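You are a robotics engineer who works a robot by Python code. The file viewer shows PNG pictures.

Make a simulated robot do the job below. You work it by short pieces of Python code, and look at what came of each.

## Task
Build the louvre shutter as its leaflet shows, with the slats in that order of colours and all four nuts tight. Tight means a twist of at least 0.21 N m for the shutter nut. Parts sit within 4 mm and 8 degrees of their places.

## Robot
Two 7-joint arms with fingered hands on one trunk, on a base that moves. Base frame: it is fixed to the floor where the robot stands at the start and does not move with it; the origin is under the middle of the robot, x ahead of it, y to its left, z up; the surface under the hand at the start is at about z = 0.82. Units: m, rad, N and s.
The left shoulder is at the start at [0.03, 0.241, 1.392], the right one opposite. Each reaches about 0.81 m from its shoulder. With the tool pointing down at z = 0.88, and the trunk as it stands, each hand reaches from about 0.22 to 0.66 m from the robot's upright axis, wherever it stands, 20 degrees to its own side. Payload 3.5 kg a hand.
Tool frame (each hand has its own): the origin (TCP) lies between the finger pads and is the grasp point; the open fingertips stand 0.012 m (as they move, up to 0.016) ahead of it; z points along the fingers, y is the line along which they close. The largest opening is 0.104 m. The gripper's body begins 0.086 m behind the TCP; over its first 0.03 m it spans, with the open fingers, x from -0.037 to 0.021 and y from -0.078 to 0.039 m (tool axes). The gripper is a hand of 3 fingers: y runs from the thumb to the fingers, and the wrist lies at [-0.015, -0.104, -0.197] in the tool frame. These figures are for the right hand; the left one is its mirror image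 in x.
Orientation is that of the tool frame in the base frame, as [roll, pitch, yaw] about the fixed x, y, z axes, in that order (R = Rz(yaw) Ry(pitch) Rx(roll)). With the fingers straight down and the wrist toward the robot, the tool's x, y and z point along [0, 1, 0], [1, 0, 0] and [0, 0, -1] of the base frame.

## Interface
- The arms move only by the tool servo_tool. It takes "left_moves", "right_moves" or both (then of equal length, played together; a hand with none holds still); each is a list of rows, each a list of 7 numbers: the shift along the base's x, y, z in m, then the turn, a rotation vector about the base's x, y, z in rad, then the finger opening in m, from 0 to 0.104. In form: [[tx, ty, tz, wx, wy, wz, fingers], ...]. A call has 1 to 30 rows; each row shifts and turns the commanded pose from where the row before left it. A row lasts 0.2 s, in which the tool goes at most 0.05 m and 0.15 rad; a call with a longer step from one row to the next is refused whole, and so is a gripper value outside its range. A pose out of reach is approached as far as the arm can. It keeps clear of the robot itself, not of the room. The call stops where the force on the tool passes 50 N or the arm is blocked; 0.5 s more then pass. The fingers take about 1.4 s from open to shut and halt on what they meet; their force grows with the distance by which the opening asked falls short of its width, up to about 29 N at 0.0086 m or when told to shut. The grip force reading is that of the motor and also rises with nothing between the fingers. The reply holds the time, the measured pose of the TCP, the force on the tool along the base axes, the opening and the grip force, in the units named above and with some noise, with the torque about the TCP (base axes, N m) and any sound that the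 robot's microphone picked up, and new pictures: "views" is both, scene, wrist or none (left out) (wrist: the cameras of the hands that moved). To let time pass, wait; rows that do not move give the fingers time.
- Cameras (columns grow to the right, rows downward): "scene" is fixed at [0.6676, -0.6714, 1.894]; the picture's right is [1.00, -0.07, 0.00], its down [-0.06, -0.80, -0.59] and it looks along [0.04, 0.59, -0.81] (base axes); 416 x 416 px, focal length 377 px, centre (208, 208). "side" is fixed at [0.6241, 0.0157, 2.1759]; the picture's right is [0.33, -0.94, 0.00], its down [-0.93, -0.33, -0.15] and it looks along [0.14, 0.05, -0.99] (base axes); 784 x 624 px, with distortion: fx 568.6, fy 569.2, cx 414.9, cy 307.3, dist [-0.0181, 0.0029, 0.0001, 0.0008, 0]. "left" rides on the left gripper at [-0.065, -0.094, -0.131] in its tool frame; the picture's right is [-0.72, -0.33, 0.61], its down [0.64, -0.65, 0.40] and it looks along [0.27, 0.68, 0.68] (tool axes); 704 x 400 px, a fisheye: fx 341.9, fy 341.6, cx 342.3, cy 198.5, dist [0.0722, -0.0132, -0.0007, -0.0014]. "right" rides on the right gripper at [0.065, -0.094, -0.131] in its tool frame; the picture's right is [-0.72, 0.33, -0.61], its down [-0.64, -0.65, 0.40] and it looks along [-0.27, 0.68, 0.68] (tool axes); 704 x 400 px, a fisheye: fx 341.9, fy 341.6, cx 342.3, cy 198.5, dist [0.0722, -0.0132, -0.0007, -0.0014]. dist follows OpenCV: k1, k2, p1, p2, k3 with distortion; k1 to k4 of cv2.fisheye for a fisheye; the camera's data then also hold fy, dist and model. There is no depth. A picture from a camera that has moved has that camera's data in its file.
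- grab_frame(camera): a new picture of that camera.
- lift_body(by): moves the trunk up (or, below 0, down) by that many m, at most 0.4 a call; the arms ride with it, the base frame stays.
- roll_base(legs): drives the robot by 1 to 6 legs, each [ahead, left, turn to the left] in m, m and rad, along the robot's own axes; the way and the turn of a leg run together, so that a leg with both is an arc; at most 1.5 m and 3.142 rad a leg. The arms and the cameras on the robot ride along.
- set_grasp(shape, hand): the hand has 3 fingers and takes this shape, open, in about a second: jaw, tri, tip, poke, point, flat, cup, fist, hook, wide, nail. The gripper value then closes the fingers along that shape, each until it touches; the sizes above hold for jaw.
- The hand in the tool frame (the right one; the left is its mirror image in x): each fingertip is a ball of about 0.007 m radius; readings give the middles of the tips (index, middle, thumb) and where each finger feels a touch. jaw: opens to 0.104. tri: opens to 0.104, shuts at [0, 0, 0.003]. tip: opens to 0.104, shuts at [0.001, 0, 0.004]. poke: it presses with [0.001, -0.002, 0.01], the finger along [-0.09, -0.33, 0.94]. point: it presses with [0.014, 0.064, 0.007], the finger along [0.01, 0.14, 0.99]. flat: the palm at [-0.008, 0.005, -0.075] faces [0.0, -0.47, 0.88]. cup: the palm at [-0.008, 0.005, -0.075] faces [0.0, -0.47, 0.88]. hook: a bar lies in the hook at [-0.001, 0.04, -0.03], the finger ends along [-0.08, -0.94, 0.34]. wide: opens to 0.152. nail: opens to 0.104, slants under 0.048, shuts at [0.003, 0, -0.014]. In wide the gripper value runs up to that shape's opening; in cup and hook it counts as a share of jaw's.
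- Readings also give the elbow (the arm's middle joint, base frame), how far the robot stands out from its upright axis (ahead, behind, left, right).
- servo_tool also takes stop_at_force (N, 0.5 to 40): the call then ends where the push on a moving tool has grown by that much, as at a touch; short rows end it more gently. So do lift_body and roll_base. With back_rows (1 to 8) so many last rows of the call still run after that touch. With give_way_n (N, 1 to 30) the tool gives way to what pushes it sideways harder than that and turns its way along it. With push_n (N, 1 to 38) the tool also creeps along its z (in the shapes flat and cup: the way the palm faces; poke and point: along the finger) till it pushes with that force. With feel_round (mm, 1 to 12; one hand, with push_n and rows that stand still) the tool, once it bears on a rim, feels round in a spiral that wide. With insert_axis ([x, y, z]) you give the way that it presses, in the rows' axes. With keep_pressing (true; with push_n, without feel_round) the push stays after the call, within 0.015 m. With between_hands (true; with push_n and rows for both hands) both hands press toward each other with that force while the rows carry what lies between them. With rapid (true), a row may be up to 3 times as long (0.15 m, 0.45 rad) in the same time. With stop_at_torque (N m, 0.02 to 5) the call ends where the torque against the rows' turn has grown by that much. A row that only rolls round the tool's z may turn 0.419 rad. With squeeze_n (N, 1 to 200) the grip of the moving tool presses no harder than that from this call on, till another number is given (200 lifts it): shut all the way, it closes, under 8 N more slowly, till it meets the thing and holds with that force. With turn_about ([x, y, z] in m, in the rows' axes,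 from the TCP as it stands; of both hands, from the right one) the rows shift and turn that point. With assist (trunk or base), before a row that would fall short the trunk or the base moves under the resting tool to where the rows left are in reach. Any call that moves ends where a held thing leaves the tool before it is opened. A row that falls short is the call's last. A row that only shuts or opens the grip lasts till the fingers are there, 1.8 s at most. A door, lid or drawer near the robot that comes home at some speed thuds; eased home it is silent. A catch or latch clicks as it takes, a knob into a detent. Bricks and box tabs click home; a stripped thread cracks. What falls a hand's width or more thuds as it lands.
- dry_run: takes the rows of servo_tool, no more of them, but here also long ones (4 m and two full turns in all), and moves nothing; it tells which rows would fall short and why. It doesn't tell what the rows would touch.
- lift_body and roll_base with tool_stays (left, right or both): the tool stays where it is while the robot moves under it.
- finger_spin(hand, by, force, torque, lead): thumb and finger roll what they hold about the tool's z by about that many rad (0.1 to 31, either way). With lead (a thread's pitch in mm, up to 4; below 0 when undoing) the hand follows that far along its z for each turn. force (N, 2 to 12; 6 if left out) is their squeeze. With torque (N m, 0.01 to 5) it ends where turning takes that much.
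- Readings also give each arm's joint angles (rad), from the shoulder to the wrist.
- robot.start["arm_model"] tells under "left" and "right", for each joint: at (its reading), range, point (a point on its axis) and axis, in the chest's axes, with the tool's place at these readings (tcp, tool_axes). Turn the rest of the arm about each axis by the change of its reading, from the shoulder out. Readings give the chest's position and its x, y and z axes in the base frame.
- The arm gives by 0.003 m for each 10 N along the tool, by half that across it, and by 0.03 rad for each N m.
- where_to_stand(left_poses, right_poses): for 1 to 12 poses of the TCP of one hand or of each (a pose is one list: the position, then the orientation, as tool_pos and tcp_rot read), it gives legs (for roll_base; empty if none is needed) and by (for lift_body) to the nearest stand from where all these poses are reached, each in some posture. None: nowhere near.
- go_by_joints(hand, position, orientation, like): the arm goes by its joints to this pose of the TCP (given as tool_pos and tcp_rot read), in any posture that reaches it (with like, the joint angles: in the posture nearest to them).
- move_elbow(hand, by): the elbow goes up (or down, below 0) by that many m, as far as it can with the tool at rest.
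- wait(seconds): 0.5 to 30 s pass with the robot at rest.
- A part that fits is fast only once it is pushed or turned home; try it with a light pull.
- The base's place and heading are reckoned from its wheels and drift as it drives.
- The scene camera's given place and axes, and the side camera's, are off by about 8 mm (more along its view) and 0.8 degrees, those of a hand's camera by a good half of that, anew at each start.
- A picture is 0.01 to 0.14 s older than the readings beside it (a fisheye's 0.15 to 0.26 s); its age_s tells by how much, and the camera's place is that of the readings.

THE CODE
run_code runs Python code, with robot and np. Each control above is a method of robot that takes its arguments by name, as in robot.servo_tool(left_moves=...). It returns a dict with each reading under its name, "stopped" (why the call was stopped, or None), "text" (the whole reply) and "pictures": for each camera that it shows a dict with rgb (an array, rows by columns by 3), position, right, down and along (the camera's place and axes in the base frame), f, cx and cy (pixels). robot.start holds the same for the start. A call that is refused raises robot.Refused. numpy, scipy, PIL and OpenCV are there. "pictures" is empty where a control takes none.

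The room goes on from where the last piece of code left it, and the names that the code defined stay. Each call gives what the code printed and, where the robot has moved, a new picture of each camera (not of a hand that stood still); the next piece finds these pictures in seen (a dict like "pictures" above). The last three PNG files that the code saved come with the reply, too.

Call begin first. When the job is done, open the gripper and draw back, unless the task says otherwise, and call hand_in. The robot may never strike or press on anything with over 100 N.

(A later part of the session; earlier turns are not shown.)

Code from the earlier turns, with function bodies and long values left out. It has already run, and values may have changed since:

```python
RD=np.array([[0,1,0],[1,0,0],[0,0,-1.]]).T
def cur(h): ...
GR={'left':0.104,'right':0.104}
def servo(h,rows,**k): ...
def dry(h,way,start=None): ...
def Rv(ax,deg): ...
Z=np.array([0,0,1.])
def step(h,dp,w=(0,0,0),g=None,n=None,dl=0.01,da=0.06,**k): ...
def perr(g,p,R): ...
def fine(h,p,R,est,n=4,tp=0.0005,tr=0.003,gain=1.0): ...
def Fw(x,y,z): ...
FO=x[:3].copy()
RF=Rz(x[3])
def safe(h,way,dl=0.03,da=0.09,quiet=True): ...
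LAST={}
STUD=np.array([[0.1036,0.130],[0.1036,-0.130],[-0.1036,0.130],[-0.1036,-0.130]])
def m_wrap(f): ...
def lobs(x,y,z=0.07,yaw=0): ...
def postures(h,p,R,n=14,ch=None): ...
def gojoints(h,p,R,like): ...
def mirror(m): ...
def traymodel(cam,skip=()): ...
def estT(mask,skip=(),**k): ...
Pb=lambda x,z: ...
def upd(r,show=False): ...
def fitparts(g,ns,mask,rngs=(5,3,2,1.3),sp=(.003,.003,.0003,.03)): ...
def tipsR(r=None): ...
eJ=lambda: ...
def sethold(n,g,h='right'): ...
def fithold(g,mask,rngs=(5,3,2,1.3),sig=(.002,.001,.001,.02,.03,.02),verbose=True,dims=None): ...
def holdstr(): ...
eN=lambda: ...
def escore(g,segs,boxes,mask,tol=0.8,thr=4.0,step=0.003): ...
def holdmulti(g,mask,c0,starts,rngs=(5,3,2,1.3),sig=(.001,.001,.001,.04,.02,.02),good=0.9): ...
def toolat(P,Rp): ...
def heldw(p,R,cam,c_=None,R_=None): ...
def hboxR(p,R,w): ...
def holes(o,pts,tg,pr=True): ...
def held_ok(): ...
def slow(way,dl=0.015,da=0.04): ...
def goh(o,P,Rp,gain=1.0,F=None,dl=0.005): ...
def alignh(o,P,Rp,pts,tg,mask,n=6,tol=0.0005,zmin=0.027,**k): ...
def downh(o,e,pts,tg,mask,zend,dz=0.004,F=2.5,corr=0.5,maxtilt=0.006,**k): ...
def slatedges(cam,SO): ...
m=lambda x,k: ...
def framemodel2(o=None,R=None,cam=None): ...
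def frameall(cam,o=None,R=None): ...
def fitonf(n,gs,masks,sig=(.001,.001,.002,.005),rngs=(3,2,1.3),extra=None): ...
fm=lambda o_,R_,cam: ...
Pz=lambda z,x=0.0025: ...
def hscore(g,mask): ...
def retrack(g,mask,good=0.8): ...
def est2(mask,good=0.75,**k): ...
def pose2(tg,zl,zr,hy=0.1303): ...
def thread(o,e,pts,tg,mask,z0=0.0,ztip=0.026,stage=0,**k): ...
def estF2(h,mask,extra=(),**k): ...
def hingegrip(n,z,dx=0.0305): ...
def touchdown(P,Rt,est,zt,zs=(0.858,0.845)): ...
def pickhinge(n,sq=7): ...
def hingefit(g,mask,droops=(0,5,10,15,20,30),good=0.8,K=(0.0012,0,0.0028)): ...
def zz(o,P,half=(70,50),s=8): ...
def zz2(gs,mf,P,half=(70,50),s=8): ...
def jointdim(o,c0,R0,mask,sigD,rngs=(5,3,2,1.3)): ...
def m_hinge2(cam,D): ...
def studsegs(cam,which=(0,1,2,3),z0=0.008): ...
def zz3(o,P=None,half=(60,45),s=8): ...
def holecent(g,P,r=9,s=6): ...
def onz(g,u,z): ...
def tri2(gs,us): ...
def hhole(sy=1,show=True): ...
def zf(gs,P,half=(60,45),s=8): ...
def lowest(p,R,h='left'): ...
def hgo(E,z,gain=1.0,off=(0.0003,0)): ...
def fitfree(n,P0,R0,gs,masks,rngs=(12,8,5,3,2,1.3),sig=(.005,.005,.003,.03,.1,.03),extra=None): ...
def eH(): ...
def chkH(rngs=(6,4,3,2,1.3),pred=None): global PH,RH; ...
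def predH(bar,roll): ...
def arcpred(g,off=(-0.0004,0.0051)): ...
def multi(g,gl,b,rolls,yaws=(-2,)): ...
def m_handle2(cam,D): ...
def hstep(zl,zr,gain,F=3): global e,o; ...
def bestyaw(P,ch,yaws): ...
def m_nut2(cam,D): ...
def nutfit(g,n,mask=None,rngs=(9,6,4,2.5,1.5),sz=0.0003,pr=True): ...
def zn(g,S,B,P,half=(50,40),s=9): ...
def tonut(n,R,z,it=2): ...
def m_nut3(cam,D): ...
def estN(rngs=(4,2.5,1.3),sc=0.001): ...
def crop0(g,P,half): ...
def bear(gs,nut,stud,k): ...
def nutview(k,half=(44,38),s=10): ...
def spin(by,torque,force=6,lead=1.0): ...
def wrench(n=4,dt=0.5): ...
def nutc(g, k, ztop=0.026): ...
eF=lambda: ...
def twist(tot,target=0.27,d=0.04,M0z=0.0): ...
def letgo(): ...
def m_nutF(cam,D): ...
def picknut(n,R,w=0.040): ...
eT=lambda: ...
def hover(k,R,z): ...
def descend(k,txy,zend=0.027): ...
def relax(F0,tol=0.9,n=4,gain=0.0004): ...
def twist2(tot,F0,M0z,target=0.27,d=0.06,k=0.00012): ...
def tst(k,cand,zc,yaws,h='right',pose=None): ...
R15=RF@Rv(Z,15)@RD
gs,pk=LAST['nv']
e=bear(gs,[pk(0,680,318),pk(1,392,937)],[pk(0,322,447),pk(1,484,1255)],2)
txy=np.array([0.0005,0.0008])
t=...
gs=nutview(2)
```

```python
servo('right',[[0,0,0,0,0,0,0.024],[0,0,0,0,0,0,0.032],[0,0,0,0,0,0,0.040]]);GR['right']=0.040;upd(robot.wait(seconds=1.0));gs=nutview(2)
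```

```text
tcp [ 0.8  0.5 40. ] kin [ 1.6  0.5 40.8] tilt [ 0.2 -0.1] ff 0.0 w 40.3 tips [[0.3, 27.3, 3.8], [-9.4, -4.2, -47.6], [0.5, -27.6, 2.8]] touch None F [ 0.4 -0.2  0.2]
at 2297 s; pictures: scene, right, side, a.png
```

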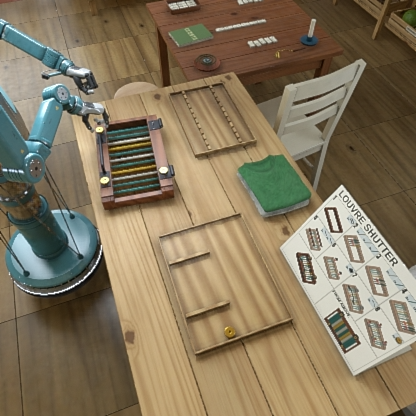

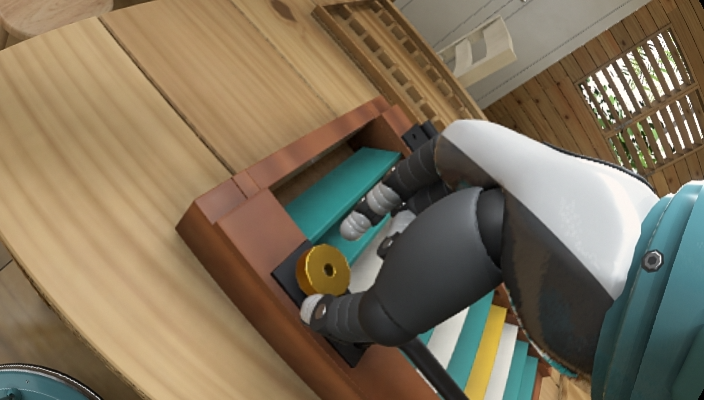

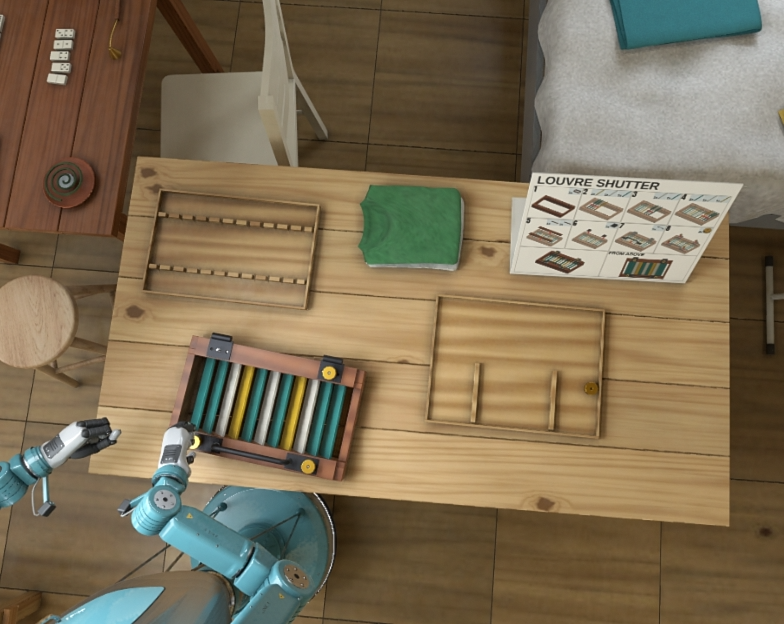

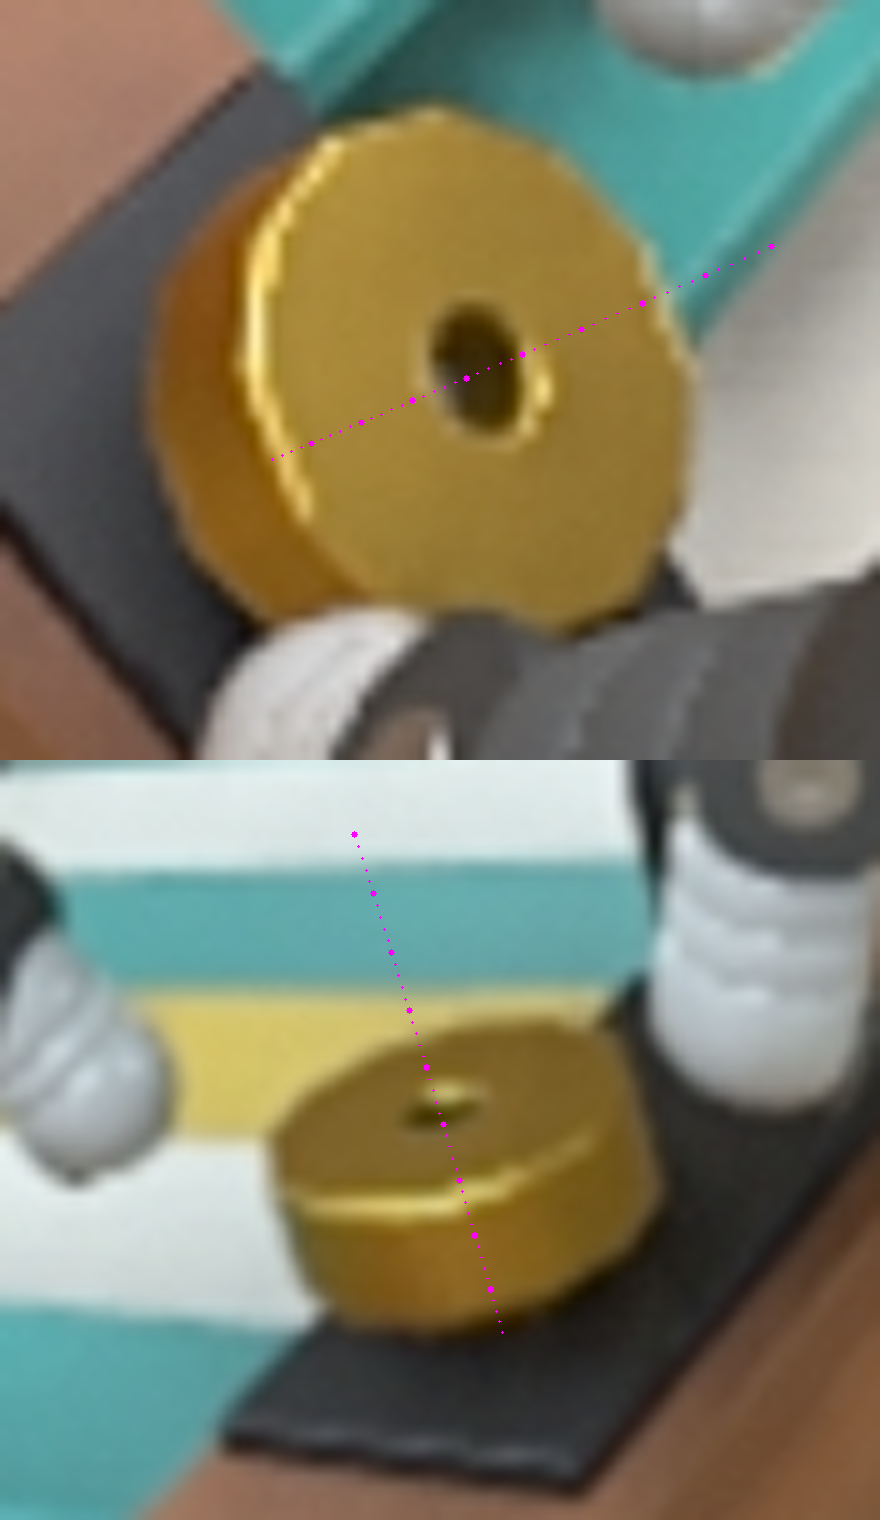

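```python
P2=Fw(STUD[2][0]+0.0008,STUD[2][1]+0.0004,0.0295)
g=eF();dp,w=perr(g,P2+[0,0,0.002],R15);step('right',dp,w,dl=0.003,stop_at_force=2.5)
g=fine('right',P2,R15,eF,n=3,tp=0.0006,tr=0.008,gain=0.7)
servo('right',[[0,0,0,0,0,0,0.034]]*2)
r=spin(6.28,0.06);gs=nutview(2)
```

```text
fine 0 [ 0.17 -0.51 -1.61] [-3.8  0.4  3.5] dx [ 0.2 -0.  -0.9 -0.   3.3  1.5]
  fine 1 [ 0.42  0.42 -0.71] [-3.9  0.3  4. ] dx [-1.3  0.1 -1.1 -0.   3.7 -0.7]
  fine 2 [ 0.23 -0.47 -0.87] [-4.8  0.3  3.6] dx [-0.6  0.2 -0.5  0.3  4.5  1.3]
  fine 3 [-0.81 -0.05  0.18] [ 3.9 -2.3 -5.2] dx [ 0.1 -0.3  0.3  0.4  1.5  1. ]
stops so far: 1
fingers rolled: 6.301
strokes: 10 | stopped: None | M [0.07, -0.02, -0.01]
tcp [ 1.7  0.7 28.5] kin [ 3.1  0.9 28.3] tilt [-0.1 -0.2] ff 0.1 w 30.1 tips [[-0.2, 22.7, 4.2], [-9.2, -3.9, -46.9], [-0.9, -24.2, 2.6]] touch None F [ 0.3 -0.1 -0.1]
at 2327 s; pictures: scene, right, side, a.png
```

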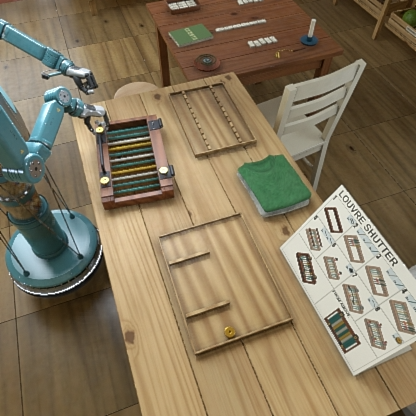

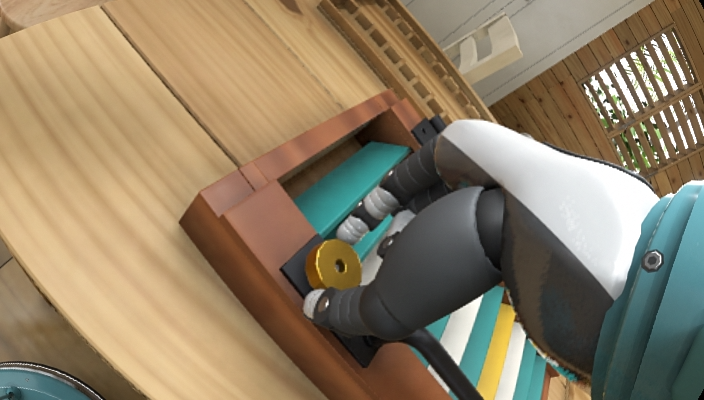

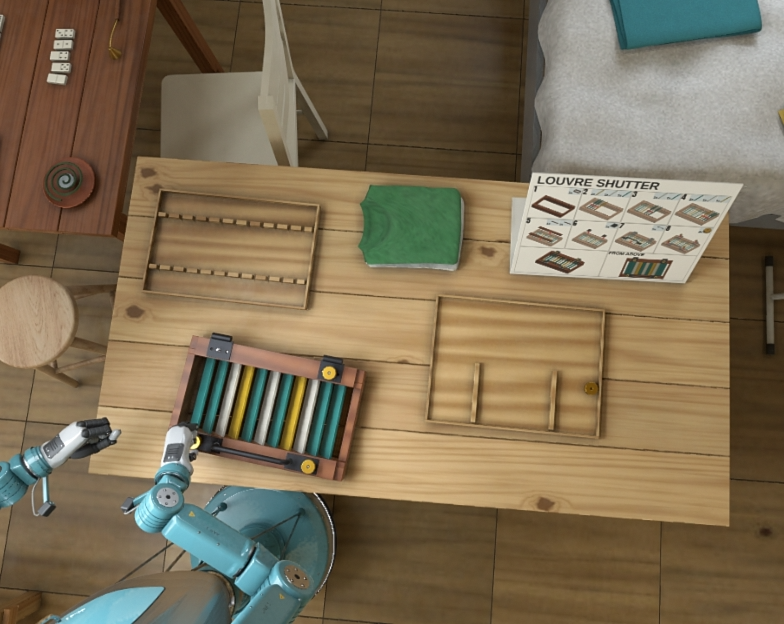

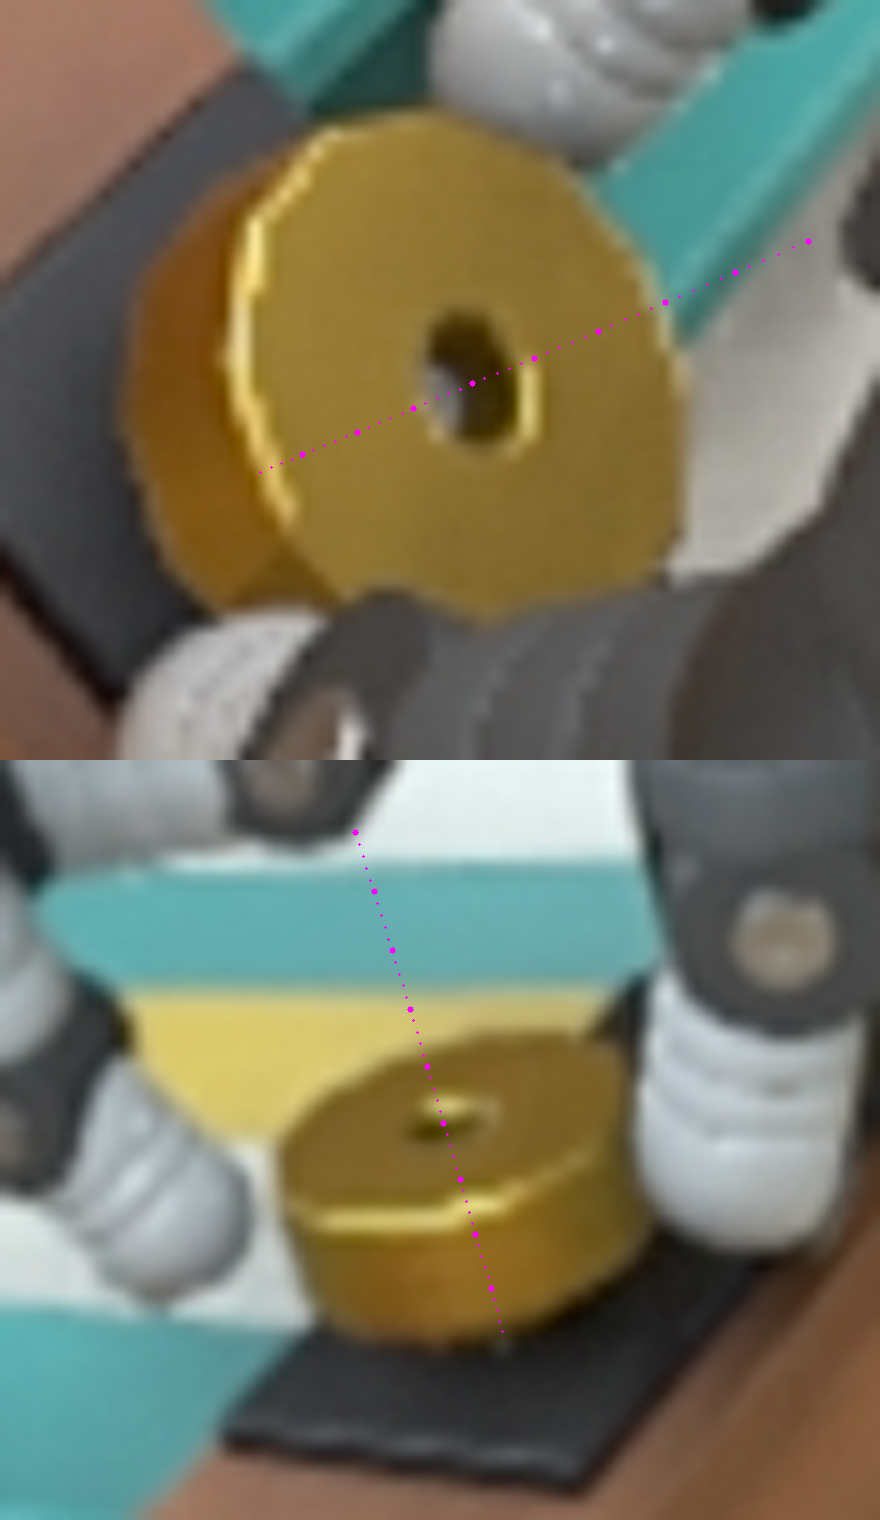

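```python
r=spin(12.5,0.05)
if not r['stopped']: r=spin(6.0,0.05)
gs=nutview(2)
```

```text
stops so far: 1
fingers rolled: 12.497
strokes: 18 | stopped: None | M [0.02, 0.0, 0.01]
STOPPED: the twist at the wrist rose to the torque asked for
stops so far: 1
fingers rolled: 5.515
strokes: 8
stopped: the twist at the wrist rose to the torque asked for | stopped: the twist at the wrist rose to the torque asked for | M [0.01, 0.0, 0.0]
tcp [ 1.6  0.5 25.6] kin [ 2.9  0.5 26.4] tilt [-0.2 -0.3] ff 0.0 w 32.1 tips [[-0.1, 23.3, 3.8], [-8.8, -4.4, -47.1], [0.2, -25.3, 2.8]] touch None F [0.2 0.2 0.1]
at 2385 s; pictures: scene, side, a.png
```

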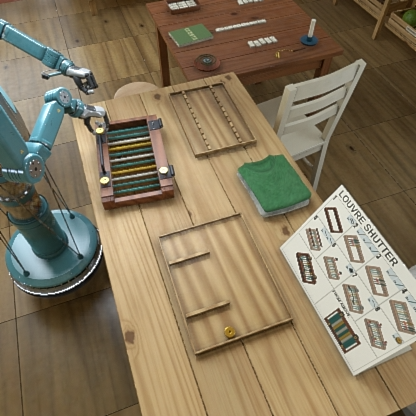

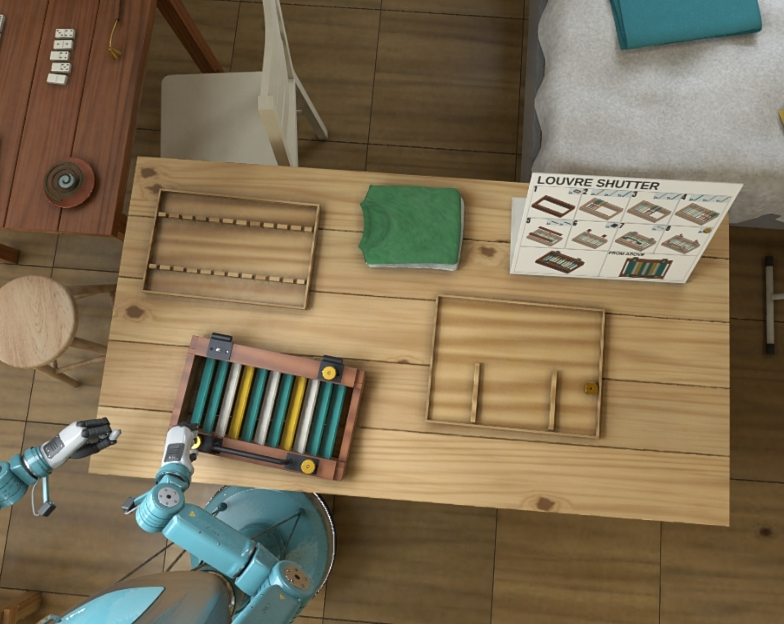

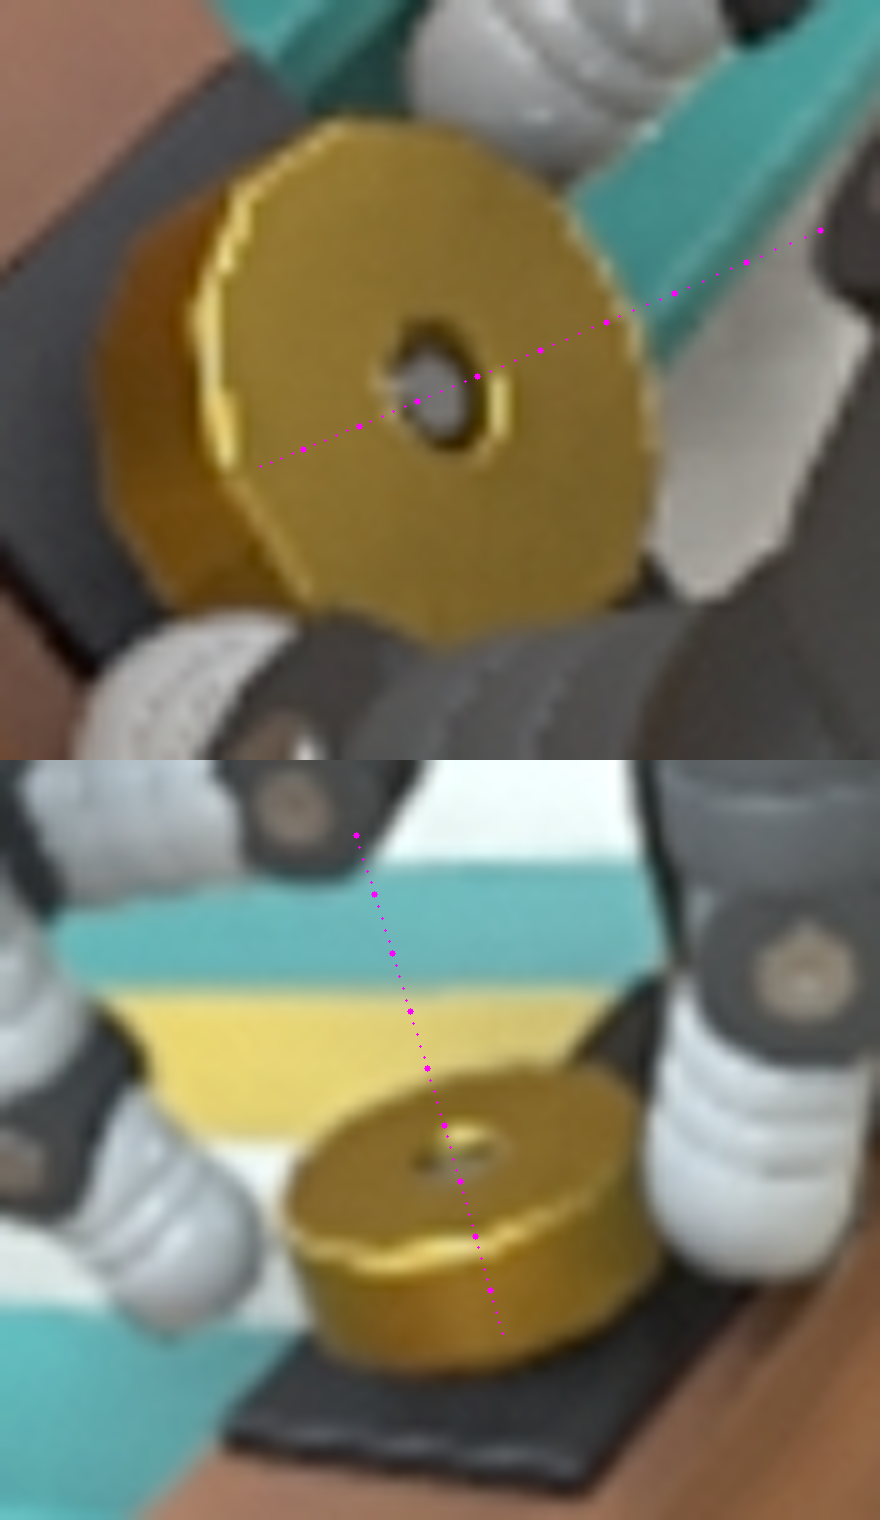

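```python
def trigrip(k,yaw,off=(0,0),z=0.0252,change=True):
    if change:
        servo('right',[[0,0,0,0,0,0,0.040]]*2);GR['right']=0.040
        step('right',[0,0,0.055],dl=0.006,stop_at_force=3)
        upd(robot.set_grasp(shape='tri',hand='right'));servo('right',[[0,0,0,0,0,0,0.042]]*3)
    GR['right']=0.042;R=RF@Rv(Z,yaw)@RD
    safe('right',[(Fw(*STUD[k],0.06),R)],dl=0.01,da=0.05)
    P=Fw(STUD[k][0]+off[0],STUD[k][1]+off[1],z)
    g=fine('right',P+[0,0,0.02],R,eF,n=3,tp=0.0008,tr=0.007,gain=0.85)
    x,s=nutc(g,k,0.027);print('nut',x*1000,s)
    dp,w=perr(g,P+[0,0,0.002],R);r=step('right',dp,w,dl=0.003,stop_at_force=2.5)
    if r['stopped']: raise RuntimeError(r['stopped'])
    g=fine('right',P,R,eF,n=3,tp=0.0007,tr=0.008,gain=0.7)
    F0,M0=wrench(8);print('open',F0.round(2),M0.round(3))
    servo('right',[[0,0,0,0,0,0,0.034],[0,0,0,0,0,0,0.0],[0,0,0,0,0,0,0.0]],squeeze_n=6);F,M=wrench(3);print((F-F0).round(1),tipsR())
    return F0,M0
p,R=cur('right');print(dry('right',[(p+[0,0,0.05],R),(p,Rv(Z,20)@R),(p,Rv(Z,-20)@R),(p,Rv(Z,-48)@R)])[:200])
F0,M0=trigrip(2,35,(-0.0002,0.0002))
gs=nutview(2)
```

```text
every row is in reach
right fingertips at the last pose, as now bent (base frame): [[0.381, 0.438, 0.888], [0.353, 0.442, 0.939], [0.337, 0.459, 0.889]]
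  fine 0 [ -0.96   0.5  -15.25] [-2.9 -6.   4.3] dx [-0.8 -0.  -0.8  0.1  7.4 -0.8]
  fine 1 [ 0.99 -0.26 -2.56] [ 1.2  1.8 -2.6] dx [-1.4 -0.6 -0.2  0.5  7.6 -1.1]
  fine 2 [-0.06  0.14 -0.72] [ 0.3  3.4 -2.6] dx [-1.6 -1.  -0.2  0.4  6.4 -1.1]
nut [0.5324 0.6382] 0.7605809280811985
  fine 0 [ 0.6  -0.41 -0.85] [-1.4 -1.   3.2] dx [-0.9 -0.6 -1.5  0.4  4.8 -1.6]
  fine 1 [-0.54 -0.03 -0.89] [ 0.3 -2.2  4. ] dx [-1.4 -0.9 -0.4 -0.1  5.5 -2.7]
  fine 2 [-0.41 -0.08  0.15] [ 0.6 -2.8  3.7] dx [-0.5 -0.3 -0.2 -1.5  5.2 -2.4]
open [-0.05 -0.09 -0.03] [0.002 0.015 0.004]
[0.4 0.8 1.2] ff 5.0 w 21.4 tips [[9.0, 17.0, 4.2], [-9.2, 17.9, 4.4], [0.0, -20.6, 3.5]] touch [[6.4, 13.1, 3.8], [-6.8, 12.6, 4.1], [-1.2, -14.3, 2.7]] F [0.4 0.7 1.1]
tcp [ 0.2  0.6 24.9] kin [ 0.4  0.5 26.3] tilt [-0.1  0. ] ff 5.6 w 20.5 tips [[9.2, 16.9, 5.0], [-9.2, 17.9, 4.4], [0.0, -20.6, 3.5]] touch [[6.8, 13.5, 4.7], [-7.4, 13.1, 4.0], [0.8, -13.6, 3.7]] F [0.5 0.8 0.8]
at 2408 s; pictures: scene, right, side, a.png
```

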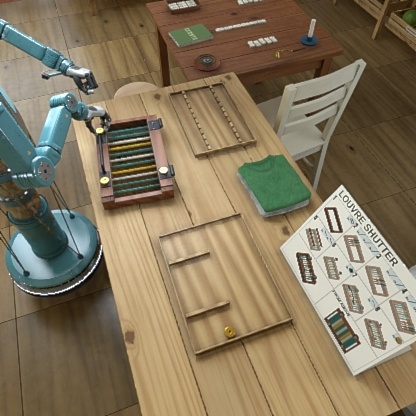

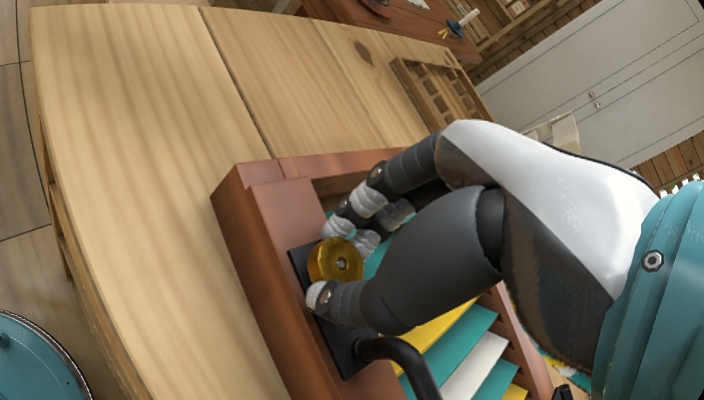

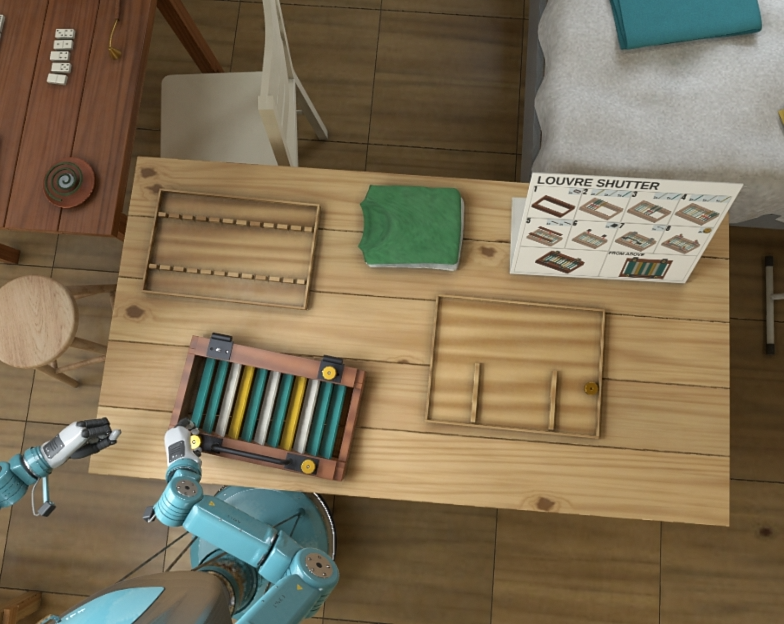

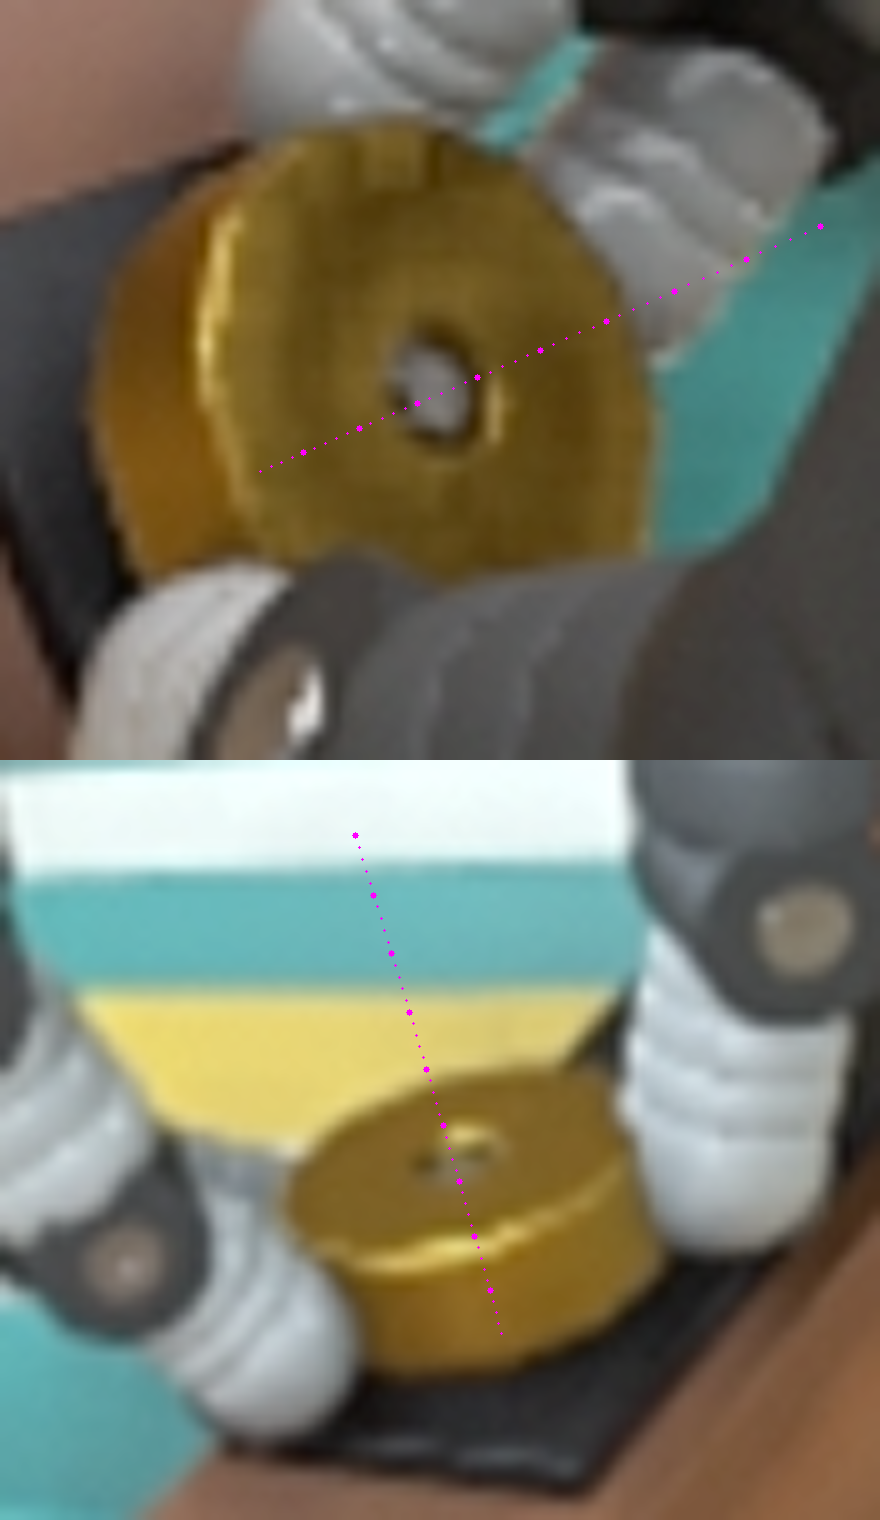

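```python
safe('left',[lobs(-0.10,0.335,0.075)],dl=0.012)
for sq in (14,27):
    servo('right',[[0,0,0,0,0,0,0.0]]*2,squeeze_n=sq);F,M=wrench(3);print(sq,(F-F0).round(1),(M-M0).round(3),tipsR())
    if np.linalg.norm((F-F0)[:2])>3.5: raise RuntimeError('side')
out=twist2(1.08,F0,M0[2],target=0.275)
gs=nutview(2)
```

```text
14 [0.  0.5 0. ] [ 0.044 -0.024 -0.024] ff 9.8 w 20.3 tips [[10.1, 15.5, 4.6], [-8.7, 17.3, 3.4], [0.0, -20.6, 3.5]] touch [[6.0, 12.3, 3.5], [-6.8, 13.2, 4.7], [0.1, -14.1, 3.8]] F [0.  0.4 0. ]
27 [-0.9  0.7 -0. ] [-0.002 -0.045  0.02 ] ff 19.3 w 19.1 tips [[9.9, 15.2, 4.1], [-9.6, 17.2, 4.2], [-0.1, -18.2, 2.9]] touch [[6.3, 11.9, 4.8], [-8.0, 12.8, 4.1], [0.0, -13.4, 3.0]] F [-1.1  0.9  0.1]
  0.06 Mz 0.013 F [1.4 1.6 0.9] ff 27 w 16.8 [[7.3, 11.6, 3.7], [-6.7, 13.7, 4.2], [-0.2, -13.8, 4.1]] 
  0.12 Mz 0.106 F [0.  1.5 0. ] ff 27 w 16.7 [[7.7, 12.1, 4.5], [-7.2, 13.9, 3.7], [-1.4, -12.8, 2.6]] 
  0.18 Mz 0.140 F [0.2 1.  0.2] ff 27 w 16.0 [[5.4, 12.2, 3.6], [-8.0, 13.3, 3.5], [2.2, -14.4, 2.8]] 
  0.24 Mz 0.066 F [ 0.4  3.2 -0.2] ff 27 w 16.2 [[5.8, 11.2, 3.2], [-7.4, 13.4, 4.0], [1.1, -14.4, 2.5]] 
  0.30 Mz 0.113 F [-0.4  3.4 -1.7] ff 27 w 16.2 [[5.6, 10.3, 4.1], [-6.9, 13.9, 3.5], [0.5, -13.9, 3.1]] 
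  0.36 Mz 0.133 F [-0.5  2.8  0.1] ff 27 w 16.5 [[8.0, 10.0, 4.1], [-8.0, 13.2, 3.9], [1.0, -14.1, 3.6]] 
  0.42 Mz 0.113 F [-0.6  1.1  0.1] ff 27 w 16.0 [[8.1, 8.9, 3.0], [-7.5, 13.2, 4.3], [0.0, -14.9, 3.0]] 
  0.48 Mz 0.213 F [0.9 4.2 0.1] ff 27 w 16.8 [[5.9, 12.9, 3.1], [-6.9, 12.8, 4.6], [0.0, -13.9, 3.1]] 
tcp [-0.5  2.3 24.8] kin [ 0.1  2.1 26.2] tilt [-0.1  0. ] ff 26.2 w 16.7 tips [[8.7, 14.3, 4.7], [-8.6, 17.9, 3.0], [0.6, -16.8, 3.0]] touch [[6.8, 11.0, 4.2], [-7.8, 13.8, 3.5], [0.9, -13.7, 3.1]] F [ 0.9  2.9 -0.5]
at 2434 s; pictures: scene, right, left, side, a.png
```

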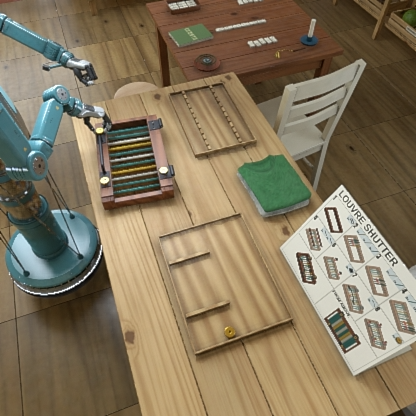

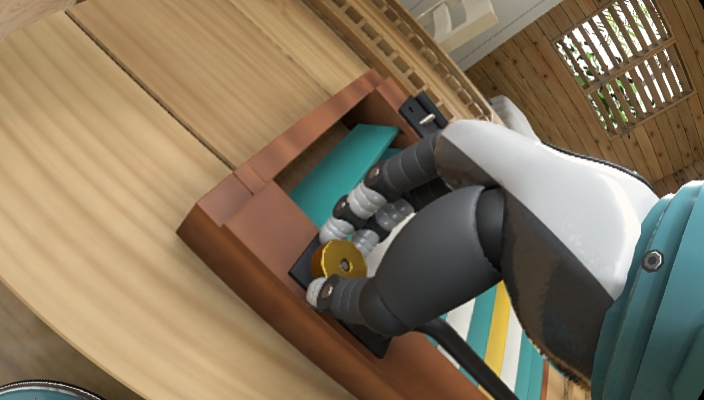

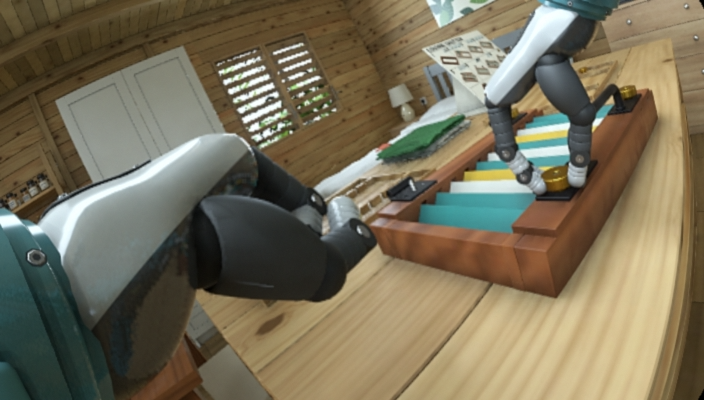

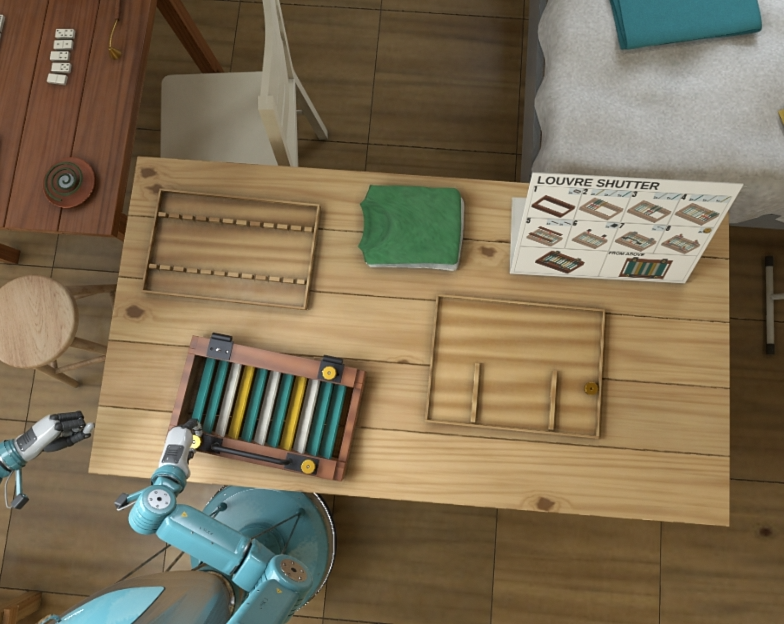

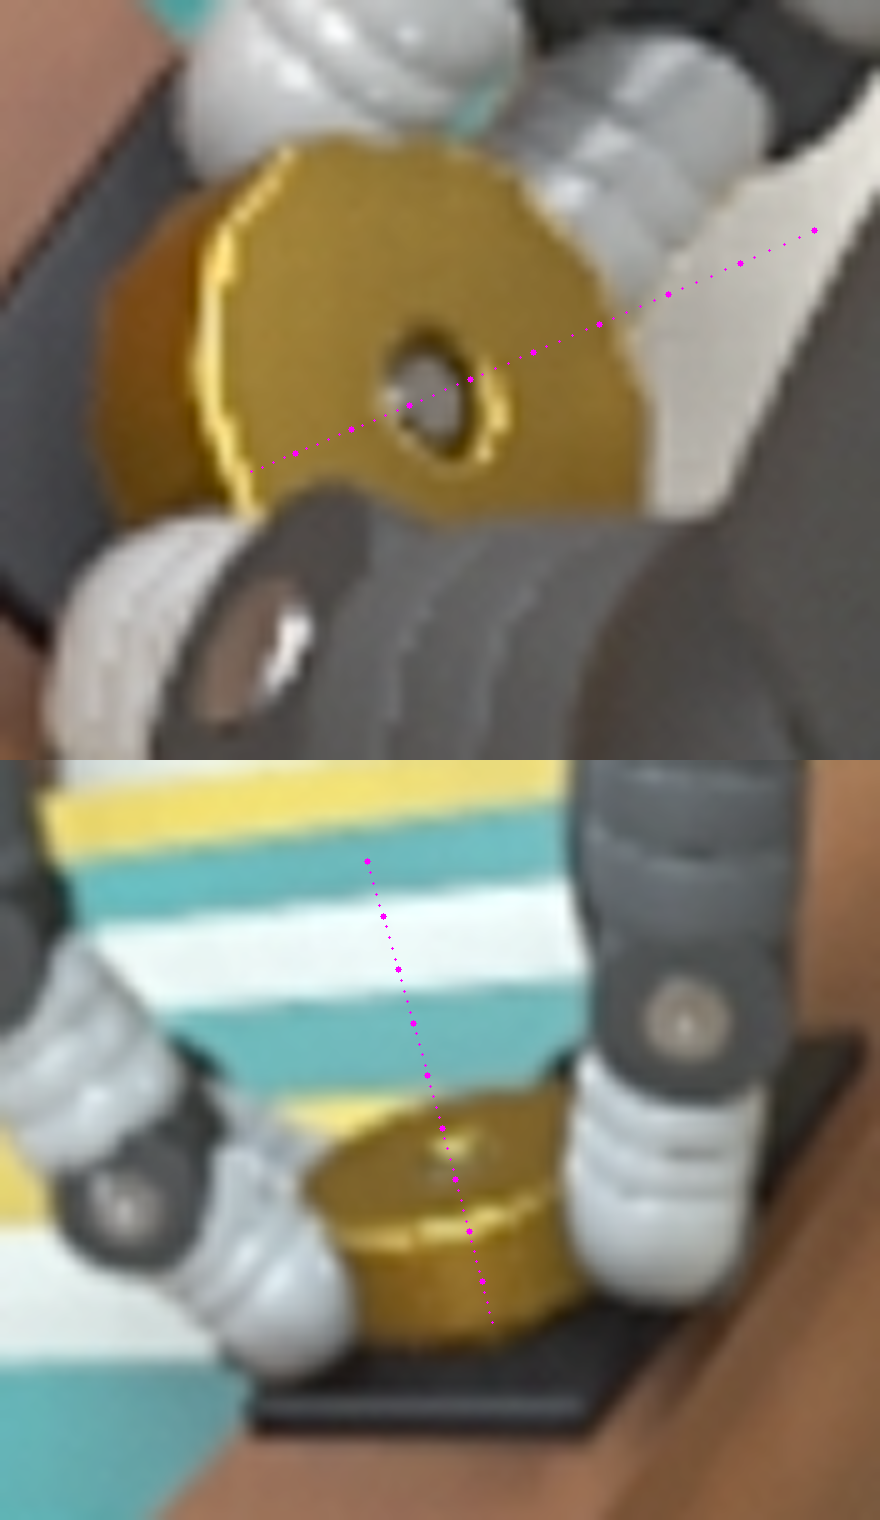

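```python
letgo()
F0,M0=trigrip(2,35,(0.0002,-0.0005),change=False)
for sq in (14,27):
    servo('right',[[0,0,0,0,0,0,0.0]]*2,squeeze_n=sq);F,M=wrench(3);print(sq,(F-F0).round(1),(M-M0).round(3),tipsR())
    if np.linalg.norm((F-F0)[:2])>3.5: raise RuntimeError('side')
out=twist2(1.08,F0,M0[2],target=0.275,k=0)
gs=nutview(2)
```

```text
unloaded [0.006 0.004 0.075] [0.1 0.3 0.1]
ff 0.1 w 38.7 tips [[8.2, 27.3, 3.7], [-8.0, 27.7, 3.5], [-0.6, -28.4, 2.8]] touch None F [ 0.1 -0.1 -0.8]
  fine 0 [  0.82   0.62 -13.59] [-0.1 -5.5  3.8] dx [-0.6 -1.  -0.9 -0.2  6.9 -0.2]
  fine 1 [-0.2  -0.62 -0.93] [-0. -5. -4.] dx [-1.  -1.5  0.  -0.6  5.5 -1. ]
  fine 2 [0.09 0.24 0.03] [ 2.4  3.3 -4.2] dx [-0.4 -0.3 -0.3  1.1  7.  -1.1]
nut [0.5823 0.4251] 0.6795643039391012
  fine 0 [ 0.45  0.03 -2.58] [-5.2  6.9  5.1] dx [-0.6 -0.3  0.2  1.   5.6 -2.2]
  fine 1 [-0.39 -0.56 -1.26] [ 0.2 -5.9  4.8] dx [-1.1 -0.3 -0.9  0.1  5.7 -1.1]
  fine 2 [-0.66 -0.53 -0.56] [ 4.1  3.5 -3.7] dx [-0.7 -0.4 -0.3  1.1  4.9 -2.2]
  fine 3 [ 0.14  0.65 -0.2 ] [ 0.9 -5.5 -3.9] dx [-0.4 -0.7 -0.7  0.1  5.3 -3.2]
open [ 0.16 -0.05 -0.09] [ 0.008  0.01  -0.   ]
[ 0.1 -0.7  0.8] ff 5.8 w 20.9 tips [[9.3, 19.1, 3.7], [-7.8, 18.3, 3.9], [0.9, -18.5, 3.2]] touch [[6.7, 13.2, 3.3], [-6.1, 12.2, 4.8], [1.8, -14.3, 3.0]] F [-0.3 -1.   0.8]
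14 [ 0.  -1.2  0. ] [ 0.023 -0.008  0.007] ff 14.3 w 21.3 tips [[9.1, 17.7, 4.2], [-9.4, 15.9, 4.0], [0.7, -17.9, 3.8]] touch [[7.7, 13.1, 4.7], [-6.7, 12.1, 3.3], [0.6, -12.9, 2.7]] F [ 0.  -1.5  0.1]
27 [-0.2 -0.4  0.4] [ 0.016 -0.01   0.053] ff 27.1 w 17.5 tips [[7.8, 17.4, 3.9], [-10.3, 15.0, 4.6], [-0.6, -18.7, 3.2]] touch [[6.5, 13.5, 4.2], [-7.6, 12.0, 4.4], [0.8, -13.0, 3.1]] F [ 0.  -0.4  0.4]
  0.06 Mz 0.070 F [-0.1 -0.5 -0.1] ff 27 w 16.7 [[8.8, 12.3, 4.3], [-7.9, 12.1, 4.4], [-0.3, -13.1, 3.1]] 
  0.12 Mz 0.200 F [ 1.7 -0.3  0.1] ff 27 w 18.1 [[6.9, 14.0, 4.7], [-6.8, 11.3, 3.2], [0.4, -13.4, 2.9]] 
  0.18 Mz 0.217 F [ 0.4 -0.1  0. ] ff 28 w 17.7 [[6.7, 13.7, 3.4], [-7.2, 11.0, 2.7], [-0.4, -14.2, 2.6]] 
  0.24 Mz 0.203 F [0.4 0.6 2.5] ff 27 w 17.7 [[7.5, 14.2, 4.5], [-6.8, 11.7, 3.3], [1.3, -14.0, 2.8]] 
  0.30 Mz 0.237 F [ 0.2 -0.1  0.9] ff 27 w 17.7 [[7.3, 14.3, 4.0], [-7.1, 11.5, 3.5], [1.1, -13.3, 3.0]] 
  0.36 Mz 0.243 F [0.7 1.9 0.1] ff 28 w 17.8 [[7.3, 14.1, 3.8], [-6.8, 12.2, 1.0], [1.4, -12.6, 3.5]] 
  0.42 Mz 0.240 F [-0.1  0.2  0.2] ff 27 w 17.7 [[7.7, 13.9, 3.8], [-7.2, 11.3, 3.1], [0.7, -14.5, 2.9]] 
  0.48 Mz 0.250 F [ 0.8 -0.5  0.5] ff 27 w 17.9 [[6.0, 14.6, 3.3], [-7.3, 11.7, 4.6], [1.2, -13.7, 3.4]] 
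  0.54 Mz 0.257 F [-0.4 -2.7  2.2] ff 27 w 18.0 [[8.4, 12.6, 4.1], [-7.3, 10.8, 2.9], [1.2, -14.6, 3.0]] 
  0.60 Mz 0.270 F [-0.5 -3.3  1.4] ff 27 w 17.9 [[9.2, 12.6, 4.1], [-7.6, 11.1, 3.1], [1.4, -14.3, 2.8]] 
  0.66 Mz 0.273 F [-0.4 -3.6  1. ] ff 27 w 17.9 [[9.4, 12.8, 2.5], [-6.1, 10.9, 2.7], [1.9, -13.1, 2.7]] 
  0.72 Mz 0.283 F [-2.1 -3.4  2. ] ff 27 w 18.2 [[6.7, 13.5, 4.0], [-6.4, 10.3, 3.1], [3.7, -14.4, 3.4]] 
tcp [-0.3 -3.7 24.8] kin [ 0.3 -3.  25.2] tilt [-0.3 -0. ] ff 27.3 w 18.2 tips [[8.3, 16.7, 4.2], [-9.3, 13.6, 3.0], [0.6, -18.4, 3.8]] touch [[6.2, 14.1, 4.0], [-7.2, 9.5, 3.2], [2.7, -14.2, 2.9]] F [-2.3 -3.4  2.2]
at 2489 s; pictures: scene, right, side, a.png
```

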